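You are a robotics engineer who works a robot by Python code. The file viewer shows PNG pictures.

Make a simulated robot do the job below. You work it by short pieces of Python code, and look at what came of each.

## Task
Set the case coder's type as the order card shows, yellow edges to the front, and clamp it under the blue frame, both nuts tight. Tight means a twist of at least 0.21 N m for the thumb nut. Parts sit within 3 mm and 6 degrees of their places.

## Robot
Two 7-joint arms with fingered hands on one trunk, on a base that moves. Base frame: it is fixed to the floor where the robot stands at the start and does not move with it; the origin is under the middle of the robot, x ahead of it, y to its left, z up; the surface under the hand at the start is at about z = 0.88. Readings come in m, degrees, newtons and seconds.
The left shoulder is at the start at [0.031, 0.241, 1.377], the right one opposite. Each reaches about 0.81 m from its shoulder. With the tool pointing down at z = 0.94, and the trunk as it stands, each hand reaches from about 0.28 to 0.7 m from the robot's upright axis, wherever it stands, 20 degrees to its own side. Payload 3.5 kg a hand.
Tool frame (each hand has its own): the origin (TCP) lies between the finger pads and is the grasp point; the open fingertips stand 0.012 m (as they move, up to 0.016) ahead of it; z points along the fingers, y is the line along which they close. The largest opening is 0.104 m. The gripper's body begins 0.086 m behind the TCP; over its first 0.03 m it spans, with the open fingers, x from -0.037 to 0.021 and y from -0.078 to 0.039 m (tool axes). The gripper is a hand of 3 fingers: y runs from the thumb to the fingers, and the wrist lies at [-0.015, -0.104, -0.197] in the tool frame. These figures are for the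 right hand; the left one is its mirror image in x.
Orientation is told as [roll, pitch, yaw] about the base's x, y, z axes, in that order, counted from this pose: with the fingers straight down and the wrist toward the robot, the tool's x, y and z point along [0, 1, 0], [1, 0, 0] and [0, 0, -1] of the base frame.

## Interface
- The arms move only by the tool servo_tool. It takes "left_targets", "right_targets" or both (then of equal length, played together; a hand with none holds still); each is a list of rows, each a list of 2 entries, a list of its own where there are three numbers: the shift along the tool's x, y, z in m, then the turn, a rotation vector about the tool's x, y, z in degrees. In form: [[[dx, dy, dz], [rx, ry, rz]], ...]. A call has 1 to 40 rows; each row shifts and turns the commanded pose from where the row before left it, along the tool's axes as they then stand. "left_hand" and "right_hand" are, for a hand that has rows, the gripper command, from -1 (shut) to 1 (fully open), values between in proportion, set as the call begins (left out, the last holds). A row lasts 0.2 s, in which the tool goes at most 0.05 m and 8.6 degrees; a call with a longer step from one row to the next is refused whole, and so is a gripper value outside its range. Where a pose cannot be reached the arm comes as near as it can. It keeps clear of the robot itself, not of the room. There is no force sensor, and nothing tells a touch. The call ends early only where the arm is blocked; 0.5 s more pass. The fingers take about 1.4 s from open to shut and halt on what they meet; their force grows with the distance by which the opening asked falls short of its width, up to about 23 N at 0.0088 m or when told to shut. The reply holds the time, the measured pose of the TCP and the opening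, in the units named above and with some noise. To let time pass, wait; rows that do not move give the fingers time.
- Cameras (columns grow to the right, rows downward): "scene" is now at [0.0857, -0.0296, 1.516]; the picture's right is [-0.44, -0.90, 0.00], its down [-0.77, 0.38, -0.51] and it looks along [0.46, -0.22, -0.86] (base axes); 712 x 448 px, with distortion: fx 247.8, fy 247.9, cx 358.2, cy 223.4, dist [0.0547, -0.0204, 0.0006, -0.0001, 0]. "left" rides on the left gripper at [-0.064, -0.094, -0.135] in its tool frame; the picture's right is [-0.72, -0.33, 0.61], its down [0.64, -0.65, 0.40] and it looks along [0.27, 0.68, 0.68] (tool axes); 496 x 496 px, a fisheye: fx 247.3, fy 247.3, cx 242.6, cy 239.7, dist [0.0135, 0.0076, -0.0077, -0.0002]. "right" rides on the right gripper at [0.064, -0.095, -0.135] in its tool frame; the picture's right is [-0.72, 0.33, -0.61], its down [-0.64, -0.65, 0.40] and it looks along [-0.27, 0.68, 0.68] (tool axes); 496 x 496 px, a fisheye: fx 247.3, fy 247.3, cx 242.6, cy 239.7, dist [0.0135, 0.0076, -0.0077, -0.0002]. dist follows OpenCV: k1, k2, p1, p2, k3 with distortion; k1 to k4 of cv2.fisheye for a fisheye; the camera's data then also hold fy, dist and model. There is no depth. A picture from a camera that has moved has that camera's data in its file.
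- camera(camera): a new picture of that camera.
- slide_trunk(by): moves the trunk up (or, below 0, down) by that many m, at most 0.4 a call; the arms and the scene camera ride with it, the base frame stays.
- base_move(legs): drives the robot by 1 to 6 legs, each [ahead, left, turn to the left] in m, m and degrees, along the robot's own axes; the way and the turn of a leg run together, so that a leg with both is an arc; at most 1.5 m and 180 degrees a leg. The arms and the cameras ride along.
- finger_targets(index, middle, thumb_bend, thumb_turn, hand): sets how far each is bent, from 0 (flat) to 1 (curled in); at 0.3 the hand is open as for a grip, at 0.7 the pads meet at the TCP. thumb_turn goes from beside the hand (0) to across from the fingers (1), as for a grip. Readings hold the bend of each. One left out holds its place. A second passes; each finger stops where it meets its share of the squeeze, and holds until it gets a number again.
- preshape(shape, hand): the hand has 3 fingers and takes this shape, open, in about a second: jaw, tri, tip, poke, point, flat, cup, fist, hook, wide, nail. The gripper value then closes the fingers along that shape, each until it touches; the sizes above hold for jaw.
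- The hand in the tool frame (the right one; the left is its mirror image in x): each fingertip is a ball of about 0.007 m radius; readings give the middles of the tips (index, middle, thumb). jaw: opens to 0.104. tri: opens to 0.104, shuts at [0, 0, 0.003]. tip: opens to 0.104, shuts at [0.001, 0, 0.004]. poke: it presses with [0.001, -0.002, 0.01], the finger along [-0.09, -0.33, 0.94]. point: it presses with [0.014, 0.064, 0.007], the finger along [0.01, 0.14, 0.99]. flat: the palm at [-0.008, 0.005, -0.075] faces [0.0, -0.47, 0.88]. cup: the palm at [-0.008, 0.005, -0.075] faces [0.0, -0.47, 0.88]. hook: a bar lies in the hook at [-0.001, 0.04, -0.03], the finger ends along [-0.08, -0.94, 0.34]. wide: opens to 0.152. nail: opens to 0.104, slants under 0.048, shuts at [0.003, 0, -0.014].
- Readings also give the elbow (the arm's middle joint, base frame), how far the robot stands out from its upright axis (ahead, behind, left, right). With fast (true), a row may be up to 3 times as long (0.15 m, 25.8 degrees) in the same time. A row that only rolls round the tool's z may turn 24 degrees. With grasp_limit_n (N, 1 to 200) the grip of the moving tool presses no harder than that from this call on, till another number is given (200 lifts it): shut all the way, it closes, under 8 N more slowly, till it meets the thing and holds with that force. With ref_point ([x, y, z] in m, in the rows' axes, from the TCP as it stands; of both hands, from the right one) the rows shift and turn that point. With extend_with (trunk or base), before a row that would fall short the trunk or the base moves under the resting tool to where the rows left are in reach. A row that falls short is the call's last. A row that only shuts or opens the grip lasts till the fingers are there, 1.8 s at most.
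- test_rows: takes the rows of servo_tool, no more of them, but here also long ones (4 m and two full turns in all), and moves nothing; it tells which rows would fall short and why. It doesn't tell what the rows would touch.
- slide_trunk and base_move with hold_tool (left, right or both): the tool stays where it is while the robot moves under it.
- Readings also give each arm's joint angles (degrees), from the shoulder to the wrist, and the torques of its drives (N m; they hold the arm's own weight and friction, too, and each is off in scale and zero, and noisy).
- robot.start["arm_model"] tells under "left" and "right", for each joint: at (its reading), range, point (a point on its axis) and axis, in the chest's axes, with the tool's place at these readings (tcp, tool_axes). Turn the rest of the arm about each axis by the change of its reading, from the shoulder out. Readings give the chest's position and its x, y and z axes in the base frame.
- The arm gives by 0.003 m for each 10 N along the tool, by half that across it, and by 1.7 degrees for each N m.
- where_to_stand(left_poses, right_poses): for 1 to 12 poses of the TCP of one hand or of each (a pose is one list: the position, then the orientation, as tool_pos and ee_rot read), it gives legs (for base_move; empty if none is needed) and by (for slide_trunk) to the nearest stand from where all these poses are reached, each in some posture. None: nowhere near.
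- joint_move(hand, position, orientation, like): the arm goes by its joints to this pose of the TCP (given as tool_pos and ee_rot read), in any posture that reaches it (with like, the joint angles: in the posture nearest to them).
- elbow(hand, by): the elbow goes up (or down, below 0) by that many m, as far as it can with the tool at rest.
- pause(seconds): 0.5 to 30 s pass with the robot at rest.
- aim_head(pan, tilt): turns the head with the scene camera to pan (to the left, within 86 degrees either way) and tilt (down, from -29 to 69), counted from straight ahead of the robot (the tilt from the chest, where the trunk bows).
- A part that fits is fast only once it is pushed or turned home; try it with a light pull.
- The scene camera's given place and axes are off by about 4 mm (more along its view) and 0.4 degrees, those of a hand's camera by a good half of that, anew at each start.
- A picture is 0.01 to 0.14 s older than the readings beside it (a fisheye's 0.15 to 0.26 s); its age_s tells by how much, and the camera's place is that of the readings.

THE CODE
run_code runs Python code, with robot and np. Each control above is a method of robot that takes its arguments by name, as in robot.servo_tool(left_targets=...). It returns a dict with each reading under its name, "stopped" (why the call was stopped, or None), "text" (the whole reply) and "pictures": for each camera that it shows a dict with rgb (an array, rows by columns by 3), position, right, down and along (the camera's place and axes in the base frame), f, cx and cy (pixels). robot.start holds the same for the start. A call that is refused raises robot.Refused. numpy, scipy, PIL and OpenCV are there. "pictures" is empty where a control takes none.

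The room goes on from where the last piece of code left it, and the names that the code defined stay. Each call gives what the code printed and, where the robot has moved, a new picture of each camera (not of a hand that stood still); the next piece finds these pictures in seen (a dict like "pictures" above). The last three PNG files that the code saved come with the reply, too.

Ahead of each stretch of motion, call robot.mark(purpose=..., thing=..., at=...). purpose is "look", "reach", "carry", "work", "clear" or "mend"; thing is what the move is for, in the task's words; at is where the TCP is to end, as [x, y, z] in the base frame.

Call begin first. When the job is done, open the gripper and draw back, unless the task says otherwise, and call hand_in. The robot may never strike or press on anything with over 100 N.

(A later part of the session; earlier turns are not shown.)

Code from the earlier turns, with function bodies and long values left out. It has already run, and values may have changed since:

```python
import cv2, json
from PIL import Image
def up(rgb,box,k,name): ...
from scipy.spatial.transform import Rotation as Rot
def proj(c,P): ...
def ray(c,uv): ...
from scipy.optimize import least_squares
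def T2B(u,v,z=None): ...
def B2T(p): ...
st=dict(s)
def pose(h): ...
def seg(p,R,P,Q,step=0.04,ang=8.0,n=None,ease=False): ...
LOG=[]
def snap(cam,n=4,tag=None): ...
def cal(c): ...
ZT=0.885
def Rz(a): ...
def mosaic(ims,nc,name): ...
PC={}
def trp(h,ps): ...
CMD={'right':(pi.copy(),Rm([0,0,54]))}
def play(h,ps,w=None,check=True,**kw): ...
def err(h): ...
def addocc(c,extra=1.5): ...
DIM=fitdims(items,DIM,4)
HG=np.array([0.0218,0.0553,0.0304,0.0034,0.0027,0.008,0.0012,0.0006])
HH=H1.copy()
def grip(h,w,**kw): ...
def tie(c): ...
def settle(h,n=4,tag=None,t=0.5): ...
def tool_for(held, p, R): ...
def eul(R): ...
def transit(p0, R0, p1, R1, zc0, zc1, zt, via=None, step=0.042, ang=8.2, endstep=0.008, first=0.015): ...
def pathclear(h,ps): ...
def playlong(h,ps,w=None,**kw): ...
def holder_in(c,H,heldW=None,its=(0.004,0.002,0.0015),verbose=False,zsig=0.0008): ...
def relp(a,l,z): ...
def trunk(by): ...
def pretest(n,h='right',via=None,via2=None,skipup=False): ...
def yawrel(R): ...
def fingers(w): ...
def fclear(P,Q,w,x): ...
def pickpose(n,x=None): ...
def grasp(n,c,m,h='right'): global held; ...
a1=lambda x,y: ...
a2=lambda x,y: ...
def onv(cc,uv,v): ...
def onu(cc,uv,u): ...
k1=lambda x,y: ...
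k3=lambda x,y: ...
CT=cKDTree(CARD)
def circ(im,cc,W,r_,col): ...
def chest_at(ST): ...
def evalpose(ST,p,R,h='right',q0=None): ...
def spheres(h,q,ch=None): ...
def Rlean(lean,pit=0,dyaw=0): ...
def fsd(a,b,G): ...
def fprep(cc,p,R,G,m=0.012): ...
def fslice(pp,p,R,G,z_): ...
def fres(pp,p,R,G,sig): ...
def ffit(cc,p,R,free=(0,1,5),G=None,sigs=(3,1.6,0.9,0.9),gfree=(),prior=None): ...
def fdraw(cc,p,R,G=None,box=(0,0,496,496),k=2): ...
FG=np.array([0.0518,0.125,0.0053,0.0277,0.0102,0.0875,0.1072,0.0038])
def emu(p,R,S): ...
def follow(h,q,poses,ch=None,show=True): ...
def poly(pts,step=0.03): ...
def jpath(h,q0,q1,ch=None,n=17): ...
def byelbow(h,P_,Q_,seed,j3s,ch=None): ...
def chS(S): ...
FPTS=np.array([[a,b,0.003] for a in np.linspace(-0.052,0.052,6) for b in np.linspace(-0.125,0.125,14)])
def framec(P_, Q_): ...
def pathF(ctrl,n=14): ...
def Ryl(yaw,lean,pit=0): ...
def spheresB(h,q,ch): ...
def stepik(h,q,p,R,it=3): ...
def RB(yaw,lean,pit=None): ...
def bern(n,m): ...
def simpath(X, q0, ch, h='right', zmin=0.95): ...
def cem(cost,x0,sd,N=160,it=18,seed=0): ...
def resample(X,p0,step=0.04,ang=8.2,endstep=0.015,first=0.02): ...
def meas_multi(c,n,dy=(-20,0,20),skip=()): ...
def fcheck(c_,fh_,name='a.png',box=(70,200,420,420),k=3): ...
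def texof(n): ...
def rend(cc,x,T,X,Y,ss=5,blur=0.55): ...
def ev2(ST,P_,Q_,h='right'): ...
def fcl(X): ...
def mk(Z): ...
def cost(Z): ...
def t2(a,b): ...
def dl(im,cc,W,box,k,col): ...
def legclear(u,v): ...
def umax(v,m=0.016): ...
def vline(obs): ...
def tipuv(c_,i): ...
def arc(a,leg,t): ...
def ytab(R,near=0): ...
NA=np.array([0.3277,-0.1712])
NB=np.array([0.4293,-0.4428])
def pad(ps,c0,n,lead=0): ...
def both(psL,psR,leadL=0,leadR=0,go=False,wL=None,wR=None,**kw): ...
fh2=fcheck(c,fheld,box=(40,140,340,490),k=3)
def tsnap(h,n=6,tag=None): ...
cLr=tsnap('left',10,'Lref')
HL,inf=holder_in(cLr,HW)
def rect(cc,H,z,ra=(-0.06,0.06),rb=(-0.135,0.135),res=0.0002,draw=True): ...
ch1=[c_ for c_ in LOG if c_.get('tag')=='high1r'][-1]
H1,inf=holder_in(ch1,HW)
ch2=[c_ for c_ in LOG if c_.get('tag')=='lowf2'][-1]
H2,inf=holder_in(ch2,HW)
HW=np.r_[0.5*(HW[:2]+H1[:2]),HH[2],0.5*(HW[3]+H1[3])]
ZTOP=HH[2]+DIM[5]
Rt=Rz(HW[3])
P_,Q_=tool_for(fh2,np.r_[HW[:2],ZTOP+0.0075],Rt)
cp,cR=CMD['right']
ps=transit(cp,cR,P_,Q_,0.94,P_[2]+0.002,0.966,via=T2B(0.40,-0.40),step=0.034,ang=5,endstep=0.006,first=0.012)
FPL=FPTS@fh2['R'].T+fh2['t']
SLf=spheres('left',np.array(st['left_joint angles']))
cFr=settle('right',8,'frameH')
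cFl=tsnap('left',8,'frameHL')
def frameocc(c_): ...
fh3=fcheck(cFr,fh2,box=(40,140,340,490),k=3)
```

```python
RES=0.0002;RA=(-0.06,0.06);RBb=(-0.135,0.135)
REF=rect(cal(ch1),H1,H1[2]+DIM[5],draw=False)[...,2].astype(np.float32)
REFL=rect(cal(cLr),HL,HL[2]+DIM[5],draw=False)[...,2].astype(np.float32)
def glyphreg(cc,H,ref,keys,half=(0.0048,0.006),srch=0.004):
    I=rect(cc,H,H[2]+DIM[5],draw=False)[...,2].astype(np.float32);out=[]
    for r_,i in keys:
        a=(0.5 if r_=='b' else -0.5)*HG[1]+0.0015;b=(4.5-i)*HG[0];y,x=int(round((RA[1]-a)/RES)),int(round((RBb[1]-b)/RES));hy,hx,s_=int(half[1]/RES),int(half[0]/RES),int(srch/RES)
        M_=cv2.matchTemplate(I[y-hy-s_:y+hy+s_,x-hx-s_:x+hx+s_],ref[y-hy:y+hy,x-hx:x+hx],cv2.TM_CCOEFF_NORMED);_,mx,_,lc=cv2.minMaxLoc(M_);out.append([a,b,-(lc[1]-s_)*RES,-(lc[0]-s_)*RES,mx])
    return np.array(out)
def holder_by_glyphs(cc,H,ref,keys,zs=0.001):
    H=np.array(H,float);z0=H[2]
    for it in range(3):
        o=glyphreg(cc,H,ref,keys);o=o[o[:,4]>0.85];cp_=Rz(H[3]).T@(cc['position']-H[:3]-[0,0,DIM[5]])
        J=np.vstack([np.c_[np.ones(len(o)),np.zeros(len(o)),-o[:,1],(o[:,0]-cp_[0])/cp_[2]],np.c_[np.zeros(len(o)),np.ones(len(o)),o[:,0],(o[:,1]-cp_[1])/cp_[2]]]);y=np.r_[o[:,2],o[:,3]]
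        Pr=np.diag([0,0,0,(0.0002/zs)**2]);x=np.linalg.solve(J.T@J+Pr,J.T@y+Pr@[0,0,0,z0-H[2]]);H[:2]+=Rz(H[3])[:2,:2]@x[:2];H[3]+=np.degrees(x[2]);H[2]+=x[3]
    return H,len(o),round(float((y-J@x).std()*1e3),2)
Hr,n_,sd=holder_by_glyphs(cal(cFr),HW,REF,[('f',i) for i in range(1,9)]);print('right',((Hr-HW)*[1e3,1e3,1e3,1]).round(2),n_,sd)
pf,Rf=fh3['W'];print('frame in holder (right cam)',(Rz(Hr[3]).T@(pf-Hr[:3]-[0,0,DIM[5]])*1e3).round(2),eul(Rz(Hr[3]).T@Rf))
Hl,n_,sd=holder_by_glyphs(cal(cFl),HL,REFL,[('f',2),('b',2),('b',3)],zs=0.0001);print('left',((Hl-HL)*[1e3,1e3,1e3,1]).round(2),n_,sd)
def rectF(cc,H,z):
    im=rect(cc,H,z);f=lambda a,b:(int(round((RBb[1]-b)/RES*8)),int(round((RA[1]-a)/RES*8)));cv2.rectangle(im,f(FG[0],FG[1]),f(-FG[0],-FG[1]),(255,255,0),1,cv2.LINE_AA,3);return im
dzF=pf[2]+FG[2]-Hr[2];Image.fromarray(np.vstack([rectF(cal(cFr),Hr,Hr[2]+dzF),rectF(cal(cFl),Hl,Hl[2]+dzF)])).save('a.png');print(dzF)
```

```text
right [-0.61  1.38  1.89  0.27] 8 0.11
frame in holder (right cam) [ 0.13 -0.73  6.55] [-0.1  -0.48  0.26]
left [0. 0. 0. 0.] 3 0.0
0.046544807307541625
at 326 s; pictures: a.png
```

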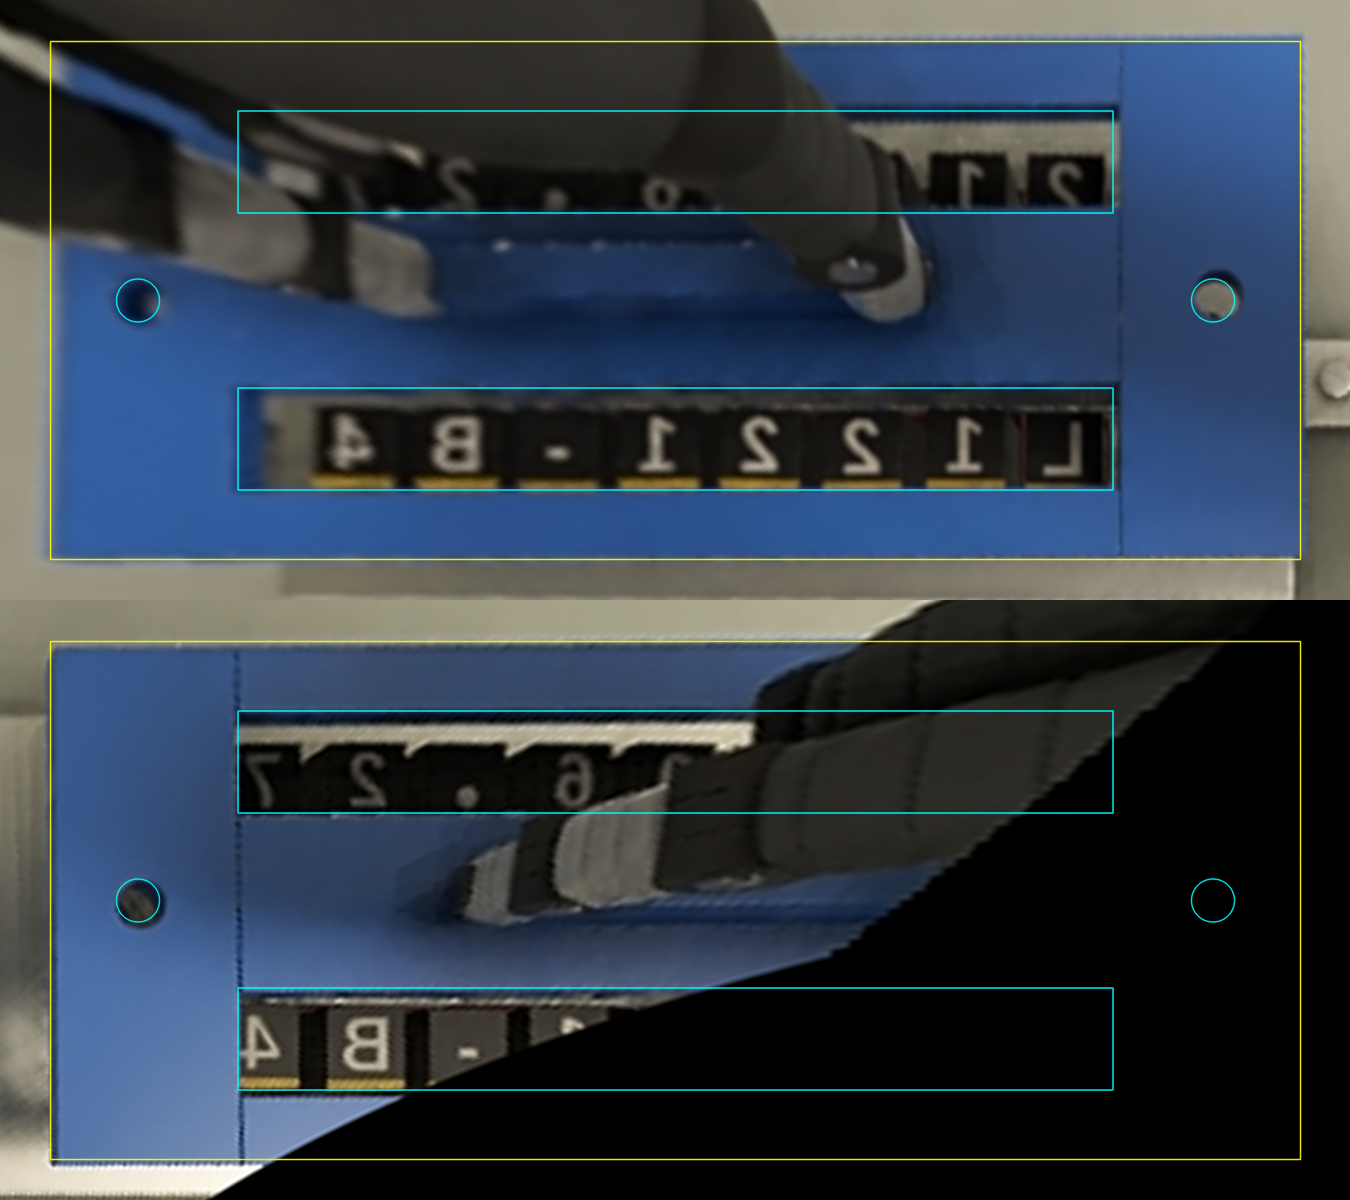

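```python
cp,cR=CMD['right'];Qn=Rz(-0.37)@Rot.from_rotvec(Rz(Hr[3])@np.radians([0.05,0.4,0])).as_matrix()@cR
Pn=cp+Rz(Hr[3])@[0.0001,0.00065,0];robot.mark(purpose='carry',thing='blue frame',at=(Pn-[0,0,0.0285]).tolist())
play('right',[(Pn-[0,0,z_],Qn) for z_ in(0.001,0.003,0.0055,0.008,0.010)])
cFr=settle('right',6,'frameH2');cFl=tsnap('left',6,'frameHL2');print(err('right'),cFr['tips'])
fh4=fcheck(cFr,fh3,box=(40,140,340,490),k=3,name='b.png')
Hr,n_,sd=holder_by_glyphs(cal(cFr),Hr,REF,[('f',i) for i in range(1,9)]);print('right',((Hr-HW)*[1e3,1e3,1e3,1]).round(2),n_,sd)
pf,Rf=fh4['W'];print('frame in holder (right cam)',(Rz(Hr[3]).T@(pf-Hr[:3]-[0,0,DIM[5]])*1e3).round(2),eul(Rz(Hr[3]).T@Rf))
dzF=pf[2]+FG[2]-Hr[2];Image.fromarray(np.vstack([rectF(cal(cFr),Hr,Hr[2]+dzF),rectF(cal(cFl),Hl,Hl[2]+dzF)])).save('a.png')
```

```text
(array([-0.6,  0.5,  0. ]), array([0.01, 0.08, 0.25])) [[ 0.0001  0.0425  0.0046]
 [-0.0089 -0.0023 -0.0579]
 [-0.0001 -0.0463  0.0043]]
frame [ 0.3142 -0.2514] 0.9276 [ 0.36 -0.28  0.25] in hand moved [-0.2  0.  -0.2] [ 0.46  0.2  -0.26] e 10.1 sep 0.0888
right [-0.31  1.03  1.55  0.24] 8 0.04
frame in holder (right cam) [ 0.49 -0.16 -4.76] [ 0.36 -0.28  0.04]
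at 328 s; pictures: scene, right, b.png, a.png
```

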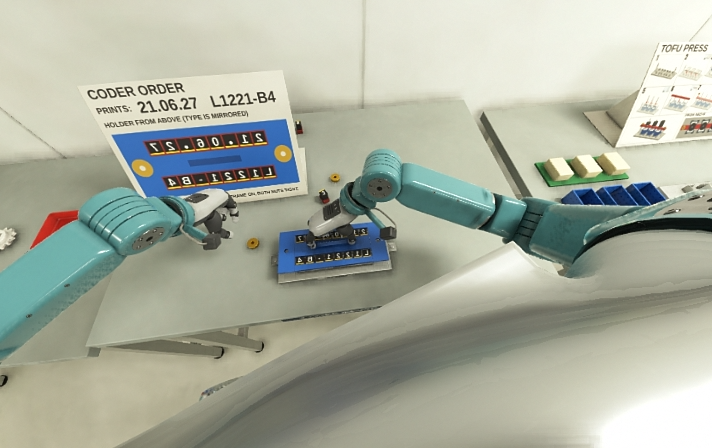

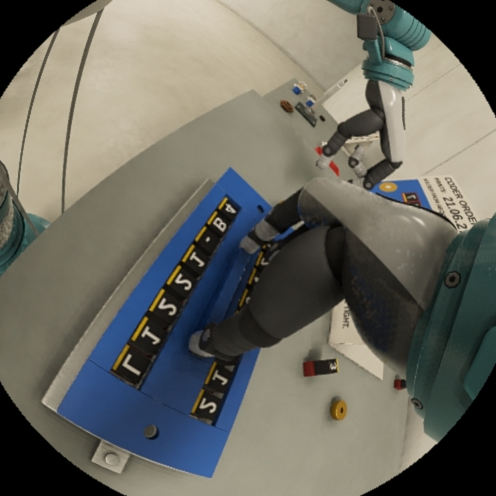

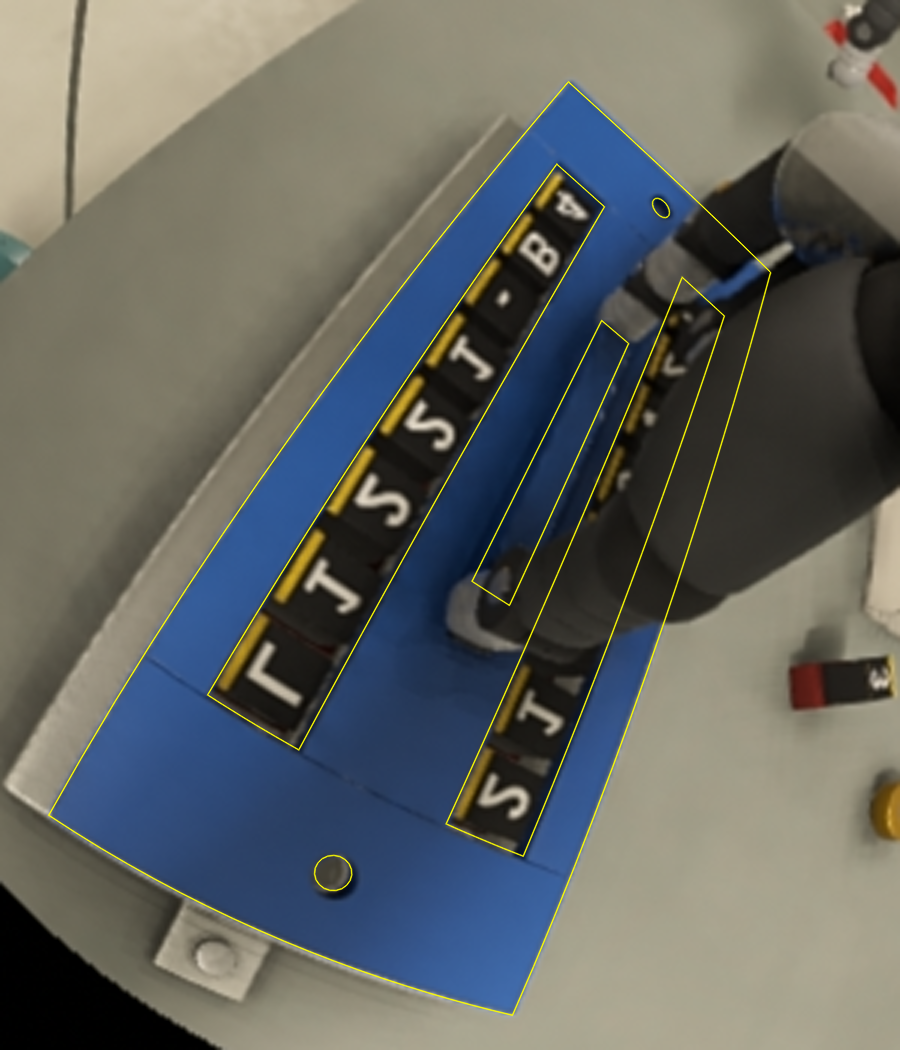

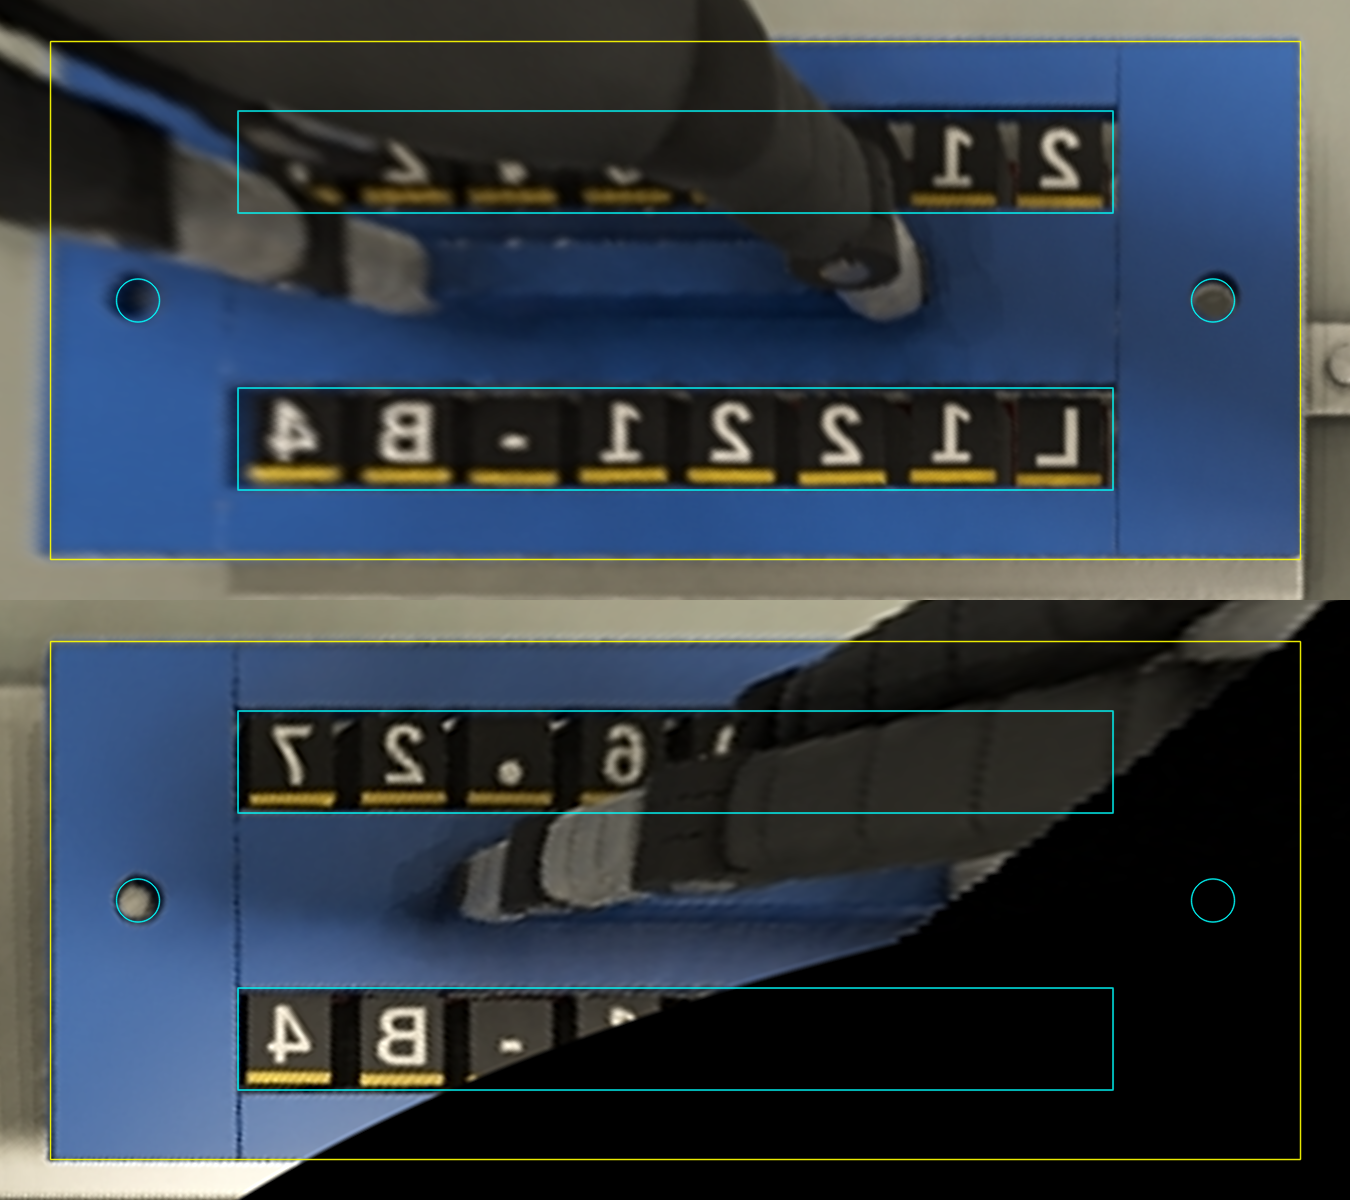

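```python
cp,cR=CMD['right'];Pn=cp+Rz(Hr[3])@[-0.0003,0,0]
play('right',[(Pn-[0,0,z_],cR) for z_ in(0.003,0.008,0.0125,0.0158,0.0178)])
cFr=settle('right',6,'frameH3');cFl=tsnap('left',6,'frameHL3');print(err('right'),cFr['tips'])
fh5=fcheck(cFr,fh4,box=(40,140,340,490),k=3,name='b.png')
Hr,n_,sd=holder_by_glyphs(cal(cFr),Hr,REF,[('f',i) for i in range(1,9)]);print('right',((Hr-HW)*[1e3,1e3,1e3,1]).round(2),n_,sd)
pf,Rf=fh5['W'];print('frame in holder (right cam)',(Rz(Hr[3]).T@(pf-Hr[:3]-[0,0,DIM[5]])*1e3).round(2),eul(Rz(Hr[3]).T@Rf))
dzF=DIM[2]+FG[2];Image.fromarray(np.vstack([rectF(cal(cFr),Hr,Hr[2]+dzF),rectF(cal(cFl),Hl,Hl[2]+dzF)])).save('a.png')
```

```text
(array([-1.2, -0.2,  1.3]), array([0.01, 0.08, 0.25])) [[ 0.0001  0.0425  0.0046]
 [-0.0089 -0.0023 -0.0579]
 [-0.0001 -0.0463  0.0043]]
frame [ 0.3137 -0.2519] 0.9124 [-0.12 -0.66  0.12] in hand moved [0.1 0.4 1.3] [-0.48 -0.39 -0.13] e 11.8 sep 0.0888
right [-0.59  0.62  2.25  0.19] 8 0.06
frame in holder (right cam) [  0.08  -0.2  -20.7 ] [-0.12 -0.66 -0.04]
at 330 s; pictures: scene, right, b.png, a.png
```

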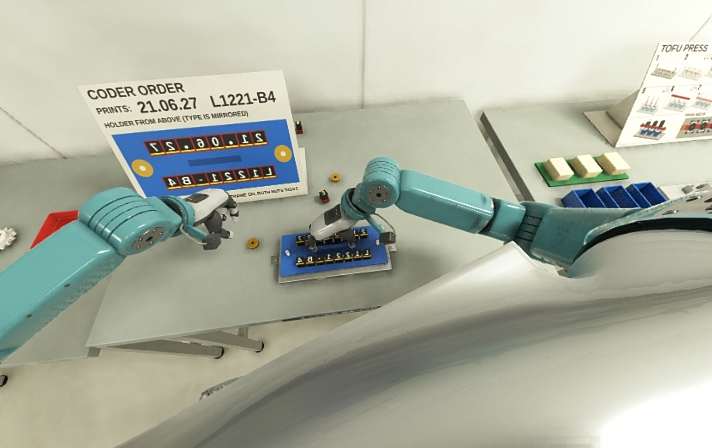

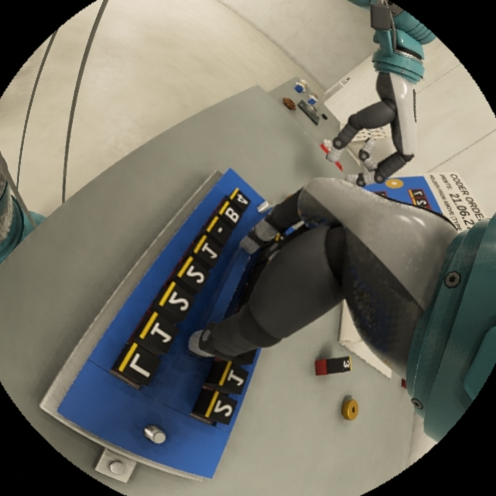

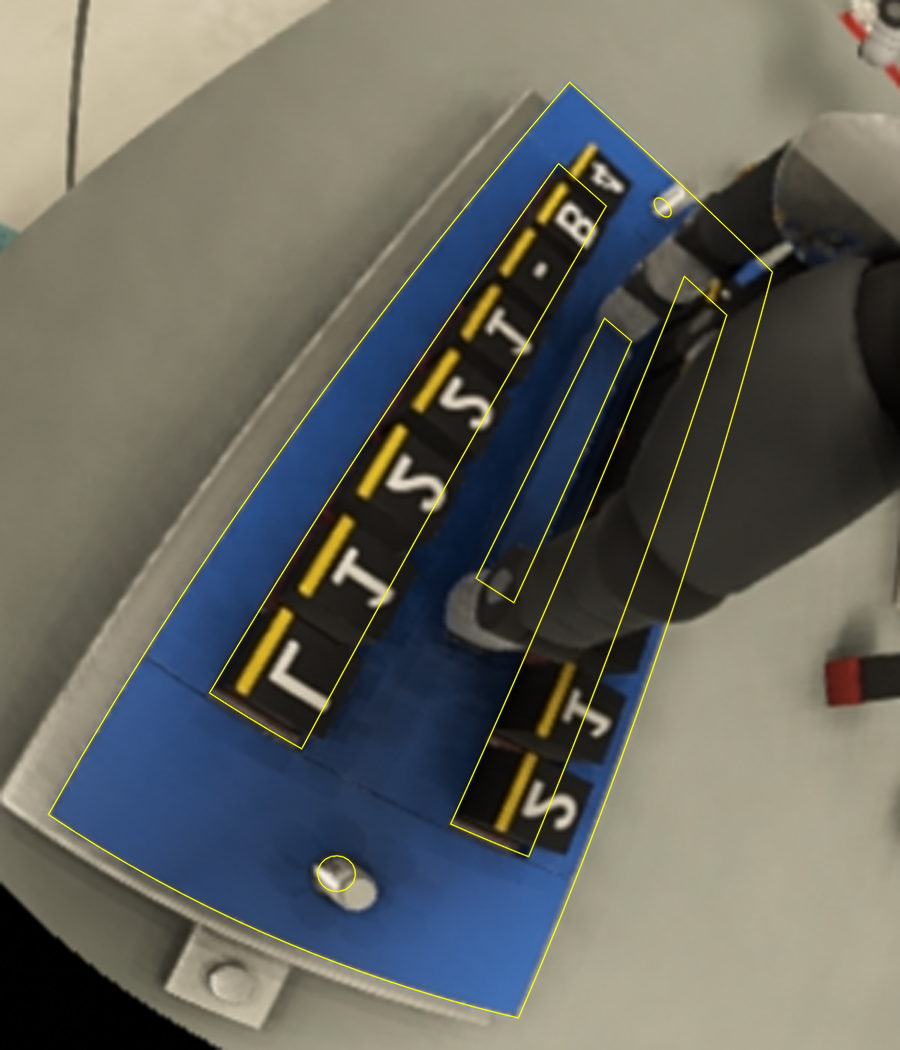

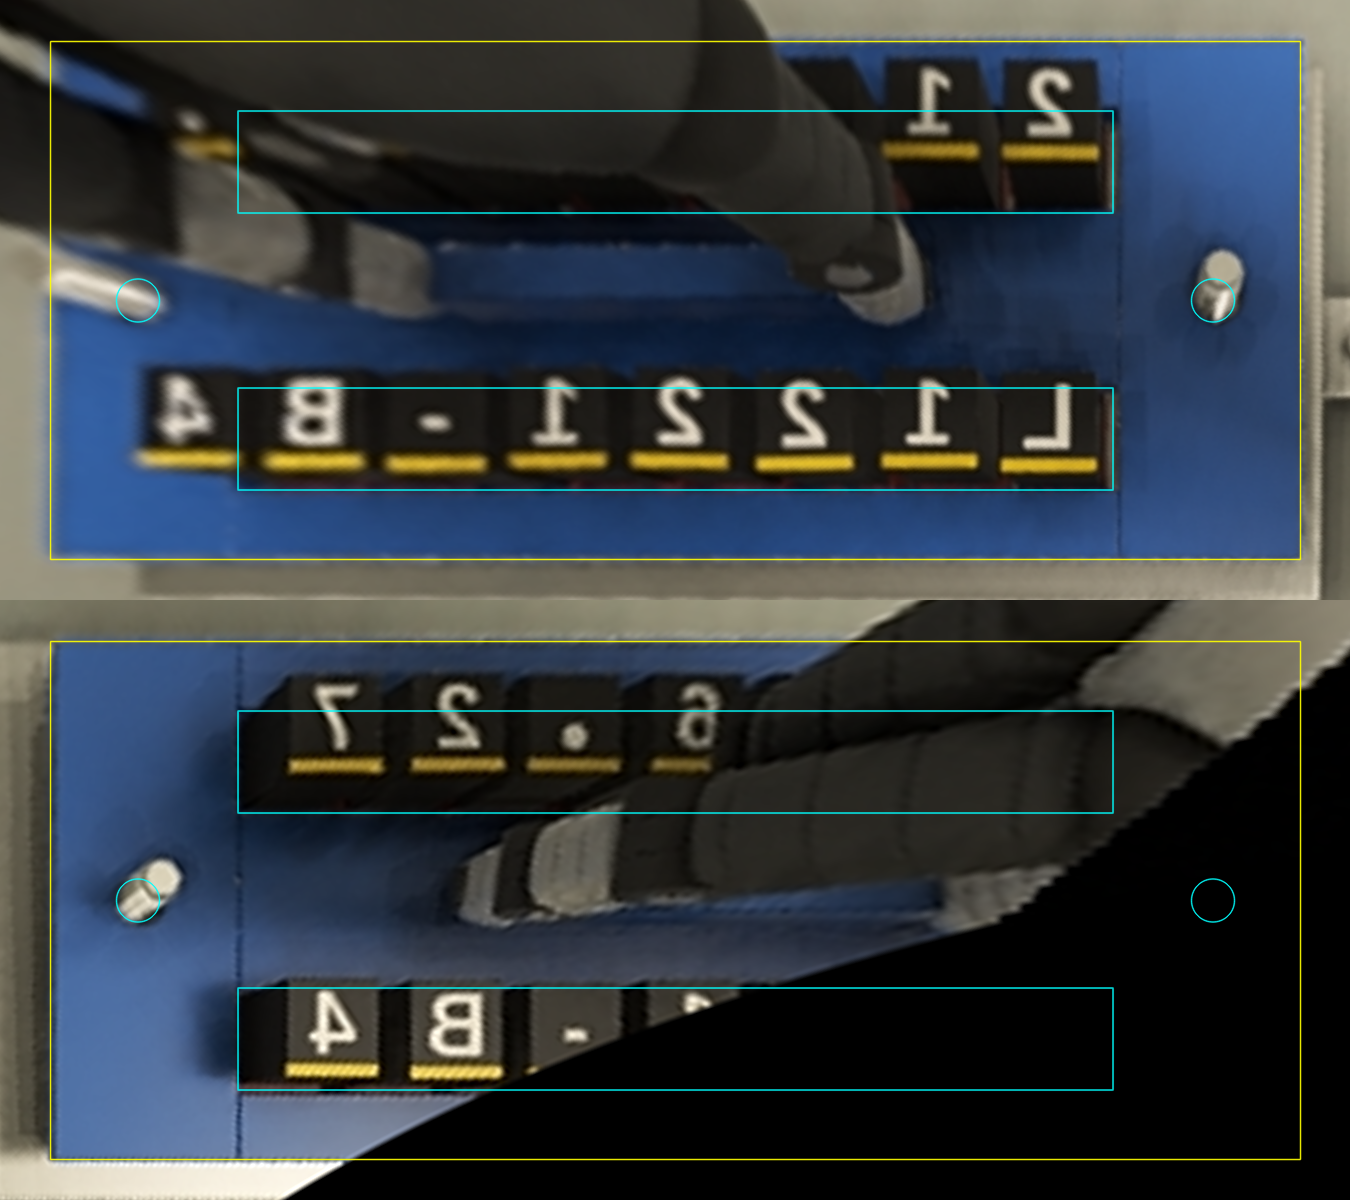

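```python
def nutprep(cc,p,R=np.eye(3),m=0.022):
    t=np.linspace(0,6.283,16);W=np.vstack([np.c_[m*np.cos(t),m*np.sin(t),0*t+z_] for z_ in(-0.004,0.015)])@R.T+p;uv=proj(cc,W);x0,y0=np.clip(np.floor(uv.min(0)),0,494).astype(int);x1,y1=np.clip(np.ceil(uv.max(0)),1,cc['rgb'].shape[1::-1]).astype(int)
    Y,X=np.mgrid[y0:y1,x0:x1];D=ray(cc,np.stack([X,Y],-1)).reshape(X.shape+(3,));I=cc['rgb'][y0:y1,x0:x1].astype(float);return dict(D=D,I=I,box=(x0,y0,x1,y1),cp=np.asarray(cc['position']),w=~cc['occ'][y0:y1,x0:x1] if 'occ' in cc else np.ones(X.shape,bool))
def nutdraw(cc,p,R=np.eye(3),N=None,size=440,m=0.026,extra=()):
    N=NG if N is None else N;t=np.linspace(0,6.283,50);ce=proj(cc,p+R[:,2]*N[1]/2).ravel();hs=cc['f']*m/np.linalg.norm(p-cc['position']);k=size/2/hs;Mx=np.array([[k,0,size/2-ce[0]*k],[0,k,size/2-ce[1]*k]]);im=cv2.warpAffine(cc['rgb'],Mx,(size,size),flags=cv2.INTER_CUBIC)
    for W,col in [(np.c_[r_*np.cos(t),r_*np.sin(t),0*t+z_]@R.T+p,(0,255,255)) for r_,z_ in((N[0],0),(N[0],N[1]),(N[2],N[1]))]+[(np.c_[r_*np.cos(t),r_*np.sin(t),0*t]+P_,(255,0,255)) for P_,r_ in extra]:
        cv2.polylines(im,[((proj(cc,W)@Mx[:,:2].T+Mx[:,2])*16).astype(np.int32)],True,col,1,cv2.LINE_AA,4)
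    return im
NG=np.array([0.014,0.0106,0.0036])
tags=lambda t:[c_ for c_ in LOG if c_.get('tag')==t][-1]
mosaic([nutdraw(cal(tags(t)),np.r_[n_,ZT]) for t,n_ in(('hover1r',NB),('frameG',NB),('frame9',NB),('Lref',NA),('low7',NA),('hover6',NA))],3,'a.png')
```

```text
at 330 s; pictures: a.png
```

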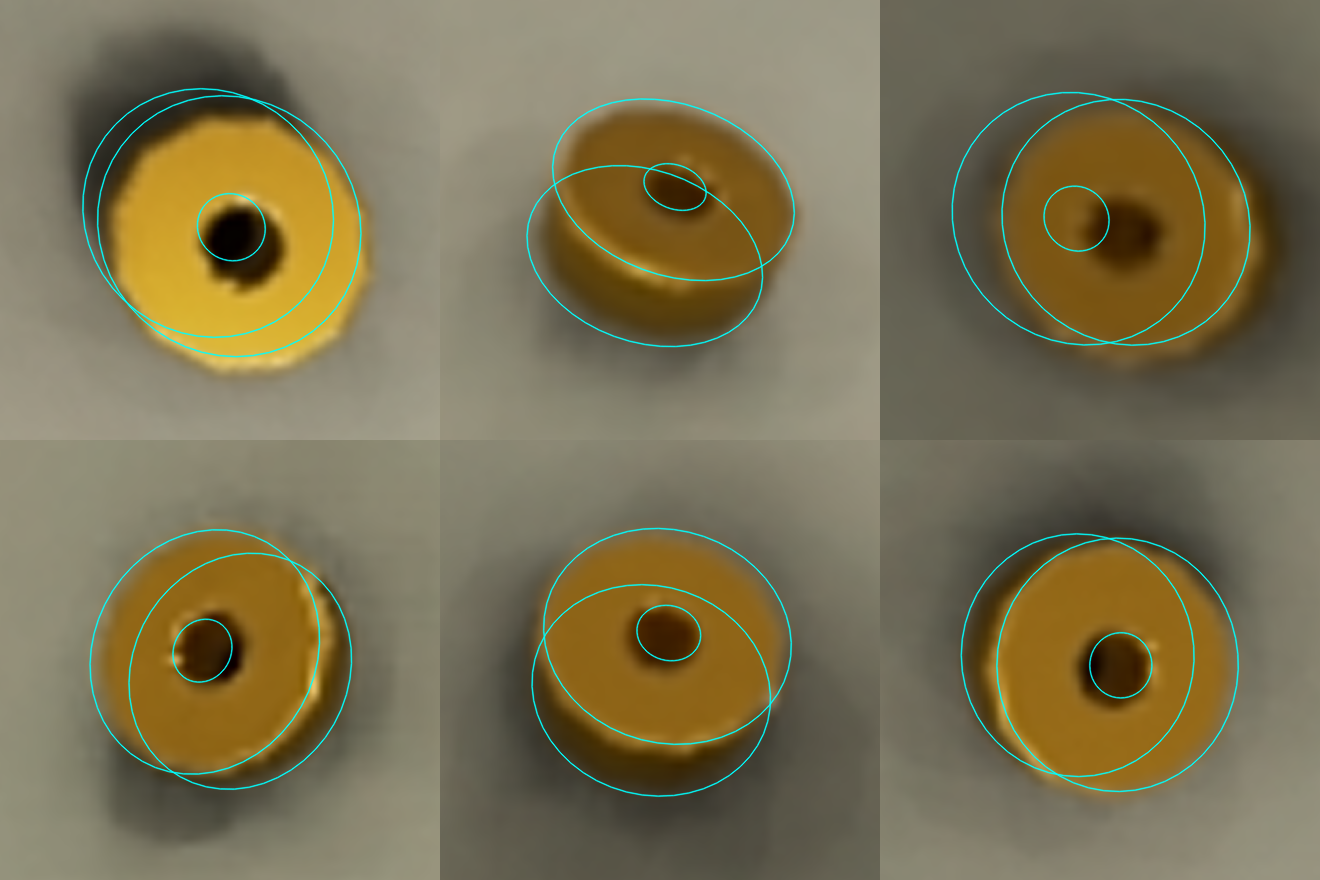

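```python
def nutlayers(pp,p,R,N,sig):
    cp=R.T@(pp['cp']-p);D=pp['D']@R;px=np.linalg.norm(cp)/247.3
    at=lambda z_:cp[:2]+D[...,:2]*((z_-cp[2])/D[...,2:])
    T,B=at(N[1]),at(0.);rt=np.linalg.norm(T,axis=-1);d=B-T;t=np.clip(-(T*d).sum(-1)/((d*d).sum(-1)+1e-12),0,1);rs=np.linalg.norm(T+d*t[...,None],axis=-1)
    def cov(f):
        gy,gx=np.gradient(f);return 0.5*(1+erf(-f/(np.hypot(gx,gy)+1e-6)/sig/1.4142))
    top,sil_,hole=cov(rt-N[0]),cov(rs-N[0]),cov(rt-N[2]);sil_=np.maximum(sil_,top)
    return np.stack([top-hole,sil_-top,hole,1-sil_],-1),rs,T
from scipy.special import erf
def nutres(pp,p,R,N,sig,mk):
    L,rs,T=nutlayers(pp,p,R,N,sig);L=L[mk];an=pp['an'][mk];f=np.c_[np.ones(len(an)),np.cos(an),np.sin(an)];f2=np.c_[f,np.cos(2*an),np.sin(2*an),np.cos(3*an),np.sin(3*an)]
    A=np.c_[L[:,:1]*f,L[:,1:2]*f,L[:,2:3],L[:,3:]*f2];I=pp['I'][mk];x=np.linalg.solve(A.T@A+0.02*np.eye(A.shape[1]),A.T@I);r=(I-A@x).ravel();return r/(1+(r/12)**2)**.25
def nutfit(ccs,p,R=np.eye(3),free=(0,1),nfree=(),N=None,sigs=(2.2,1.3,0.85,0.85),nohole=False,extra=None):
    N=(NG if N is None else N).copy();p=np.array(p,float);nf=len(free)
    for sg in sigs:
        pps=[nutprep(cc,p,R) for cc in ccs];mks=[]
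        for pp in pps:
            _,rs,T=nutlayers(pp,p,R,N,sg);pp['an']=np.arctan2(T[...,1],T[...,0]);mk=pp['w']&(rs<N[0]+0.0012+0.0012*sg)
            if nohole: mk&=rs>0.0075
            mks.append(mk)
        def app(x):
            d=np.zeros(5);d[list(free)]=x[:nf];NN=N.copy();NN[list(nfree)]+=x[nf:]*1e-3;return p+d[:3]*1e-3,Rot.from_rotvec(np.radians(np.r_[d[3:]*3,0])).as_matrix()@R,NN
        f=lambda x:np.concatenate([nutres(pp,*app(x),sg,mk) for pp,mk in zip(pps,mks)])
        o_=least_squares(f,np.zeros(nf+len(nfree)),max_nfev=10,jac=lambda x:np.stack([(f(x+e*.05)-f(x-e*.05))/.1 for e in np.eye(len(x))],1));p,R,N=app(o_.x)
    return p,R,N,np.sqrt(np.mean(o_.fun**2))
ims=[];NG=np.array([0.0137,0.010,0.0042])
for t,n_ in(('hover1r',NB),('frameG',NB),('frameG2',NB),('Lref',NA),('low7',NA),('hover6',NA)):
    cc=cal(tags(t));p_,_,_,e=nutfit([cc],np.r_[n_,ZT]);p2_,_,N_,e2=nutfit([cc],p_,nfree=(0,1,2),sigs=(1.0,0.85));print(t,B2T(p_[:2]).round(4),round(e,1),B2T(p2_[:2]).round(4),(N_*1e3).round(2),round(e2,1));ims.append(nutdraw(cc,p2_,N=N_))
mosaic(ims,3,'a.png')
```

```text
hover1r [ 0.5536 -0.2737] 6.8 [ 0.5521 -0.2694] [12.33 26.55  3.85] 6.6
frameG [ 0.5547 -0.2715] 6.7 [ 0.5549 -0.2695] [14.03  7.85  3.63] 6.1
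frameG2 [ 0.5539 -0.2733] 7.0 [ 0.5542 -0.2714] [13.88  8.3   3.47] 6.5
Lref [ 0.3656 -0.0508] 7.1 [ 0.3669 -0.0505] [14.16  6.98  3.93] 6.8
low7 [ 0.3652 -0.0501] 4.7 [ 0.3671 -0.0491] [14.14  7.03  3.9 ] 4.1
hover6 [ 0.3658 -0.0509] 5.5 [ 0.3672 -0.0507] [14.21  6.79  4.07] 5.1
at 330 s; pictures: a.png
```

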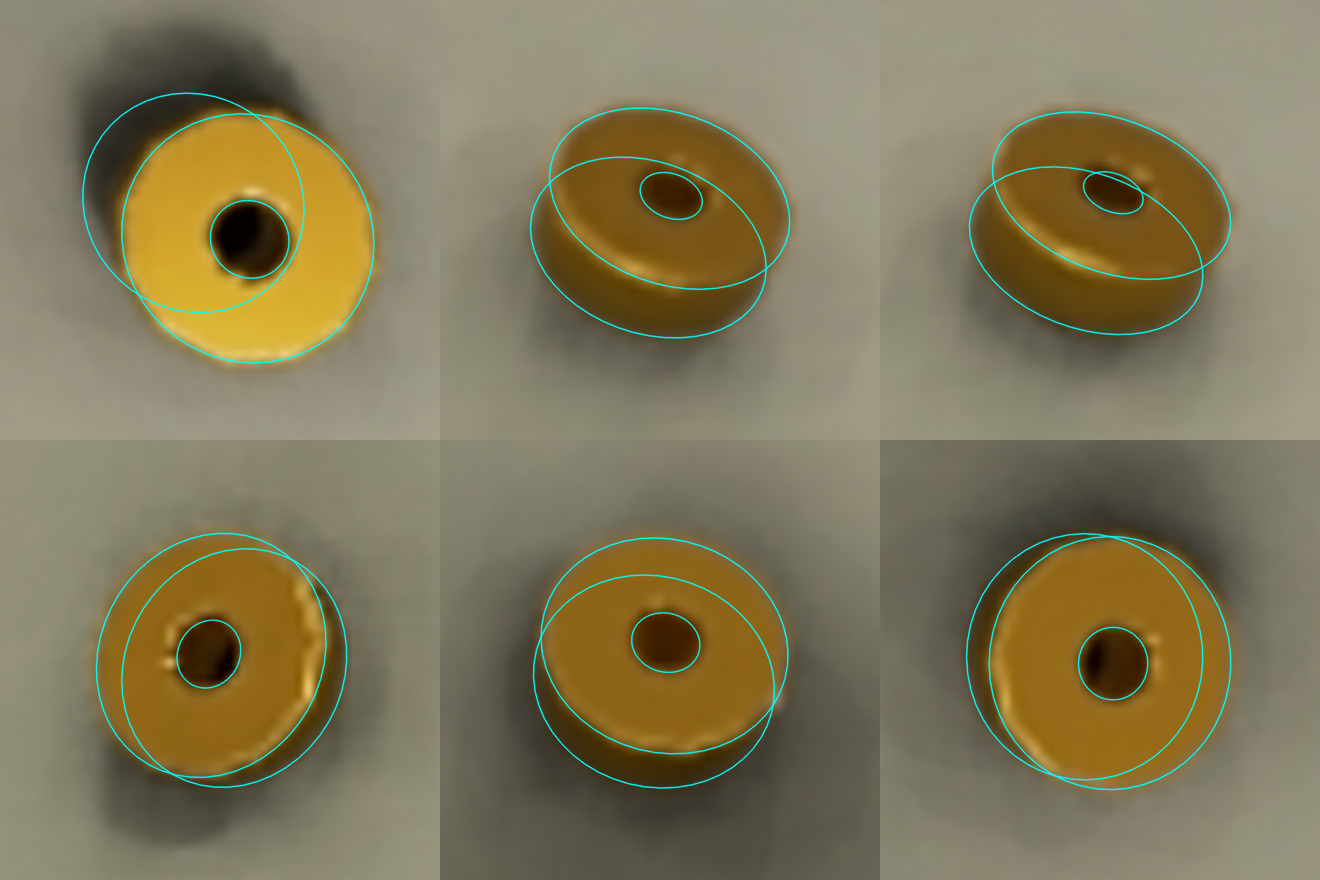

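```python
NG=np.array([0.0138,0.0092,0.0039]);NP={'left':np.r_[T2B(0.3657,-0.0505),ZT],'right':np.r_[T2B(0.554,-0.272),ZT]}
cp,cR=CMD['right'];p1=np.r_[cp[:2],0.962]
psR=transit(p1,cR,NP['right']+[0,0,0.04],Ryl(90,0),0.964,0.955,0.972,endstep=0.012,first=0.03)
cl_,cRl=CMD['left'];psL=seg(cl_,cRl,NP['left']+[0,0,0.04],Ryl(-10,0),step=0.014)
print(trp('right',[(p1,cR)]+psR+[(NP['right']+[0,0,0.01],Ryl(90,0))]),pathclear('right',[(p1,cR)]+psR+[(NP['right']+[0,0,0.01],Ryl(90,0))]))
robot.mark(purpose='clear',thing='blue frame',at=p1.tolist())
grip('right',0.092)
play('right',[(cp+[0,0,0.008],cR),(cp+[0,0,0.022],cR),(p1,cR)])
robot.mark(purpose='reach',thing='thumb nuts',at=(NP['right']+[0,0,0.011]).tolist())
both(psL,psR,leadL=max(0,len(psR)-len(psL)),go=True,wL=0.042,wR=0.042)
CN={'right':settle('right',5,'nutB1'),'left':tsnap('left',5,'nutA1')};ims=[]
for h in CN:
    cc=cal(CN[h]);p_,_,_,e=nutfit([cc],NP[h]);print(h,((p_-NP[h])*1e3).round(1),round(e,1),err(h)[0],CN[h]['tips'].round(4).tolist());NP[h]=p_;ims.append(nutdraw(cc,p_,m=0.035,size=600))
mosaic(ims,2,'a.png')
```

```text
every row is in reach (0.033, 'fing', 'cam-trunk', 0.087)
rows 9 arms 0.145 card 0.033 [ 47.  35. -72. 102.  29. -57.  41.] [ 53.  19. -38.  47.  74. -69. -67.] ok
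right [-0.6 -0.3  0. ] 5.8 [-2.   1.  -0.4] [[0.0, 0.029, 0.0033], [-0.0088, -0.0037, -0.0468], [0.0006, -0.0293, 0.0029]]
left [-1.   0.6  0. ] 7.4 [-0.3 -0.8  0.1] [[0.0, 0.0285, 0.0038], [0.0094, -0.0031, -0.0467], [0.0, -0.0292, 0.0024]]
at 335 s; pictures: scene, right, left, a.png
```

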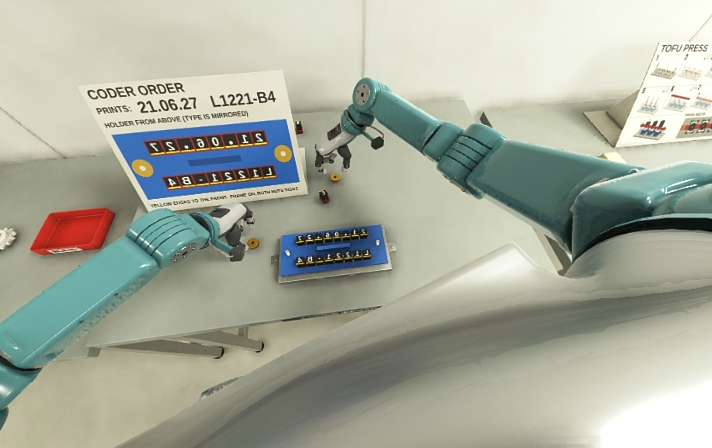

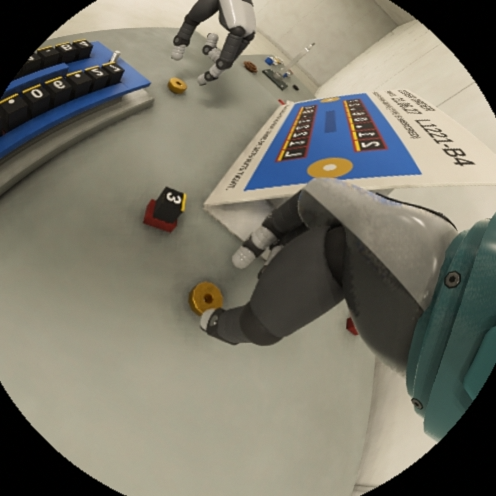

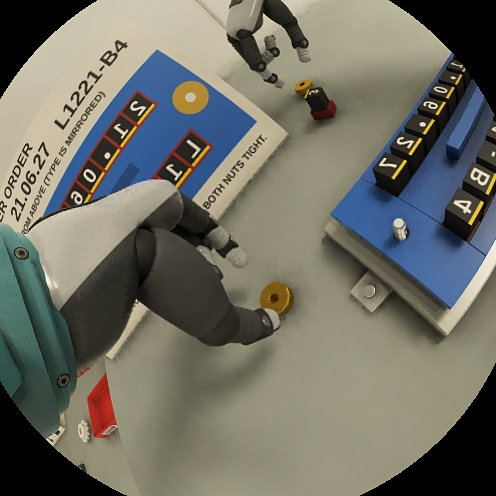

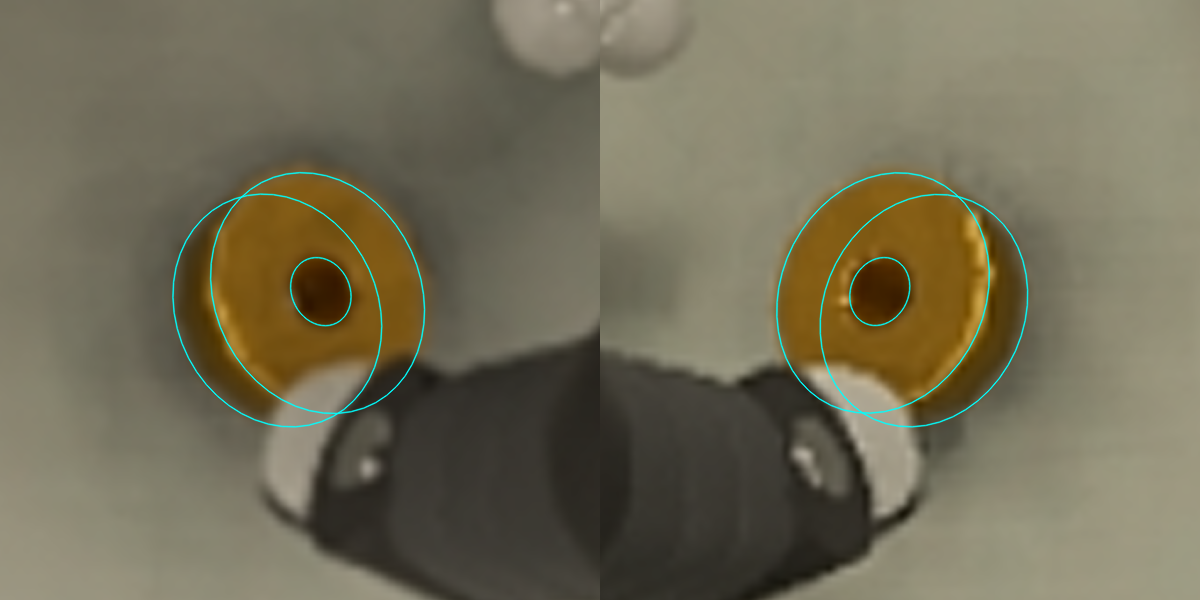

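```python
PS_={}
for h in CN:
    cp,cR=CMD[h];d=NP[h]+[0,0,0.0107]-CN[h]['tp'];d[2]=0.5*d[2]+0.5*(ZT+0.0107-cp[2]);PS_[h]=[(cp+d*[1,1,f_],cR) for f_ in(0.4,0.75,0.93,1)]
both(PS_['left'],PS_['right'],go=True)
CN={'right':settle('right',4,'nutB2'),'left':tsnap('left',4,'nutA2')};ims=[];OFFN={}
for h in CN:
    cc=cal(CN[h]);p_,_,_,e=nutfit([cc],NP[h]);OFFN[h]=CN[h]['tR'].T@(p_-CN[h]['tp']);print(h,((p_-NP[h])*1e3).round(1),round(e,1),err(h)[0],'nut in tool',(OFFN[h]*1e3).round(1));NP[h]=p_;ims.append(nutdraw(cc,p_,m=0.035,size=600))
mosaic(ims,2,'a.png')
```

```text
rows 4 arms 0.209 card 0.035 [ 45.  34. -73.  98.  27. -53.  41.] [ 53.  16. -38.  37.  74. -66. -74.] ok
right [1.6 1.1 0. ] 5.4 [-0.9  0.7  0.1] nut in tool [-0.   1.5 11. ]
left [0.1 0.7 0. ] 7.3 [-0.6 -1.   0.2] nut in tool [ 1.  -0.  10.8]
at 337 s; pictures: scene, right, left, a.png
```

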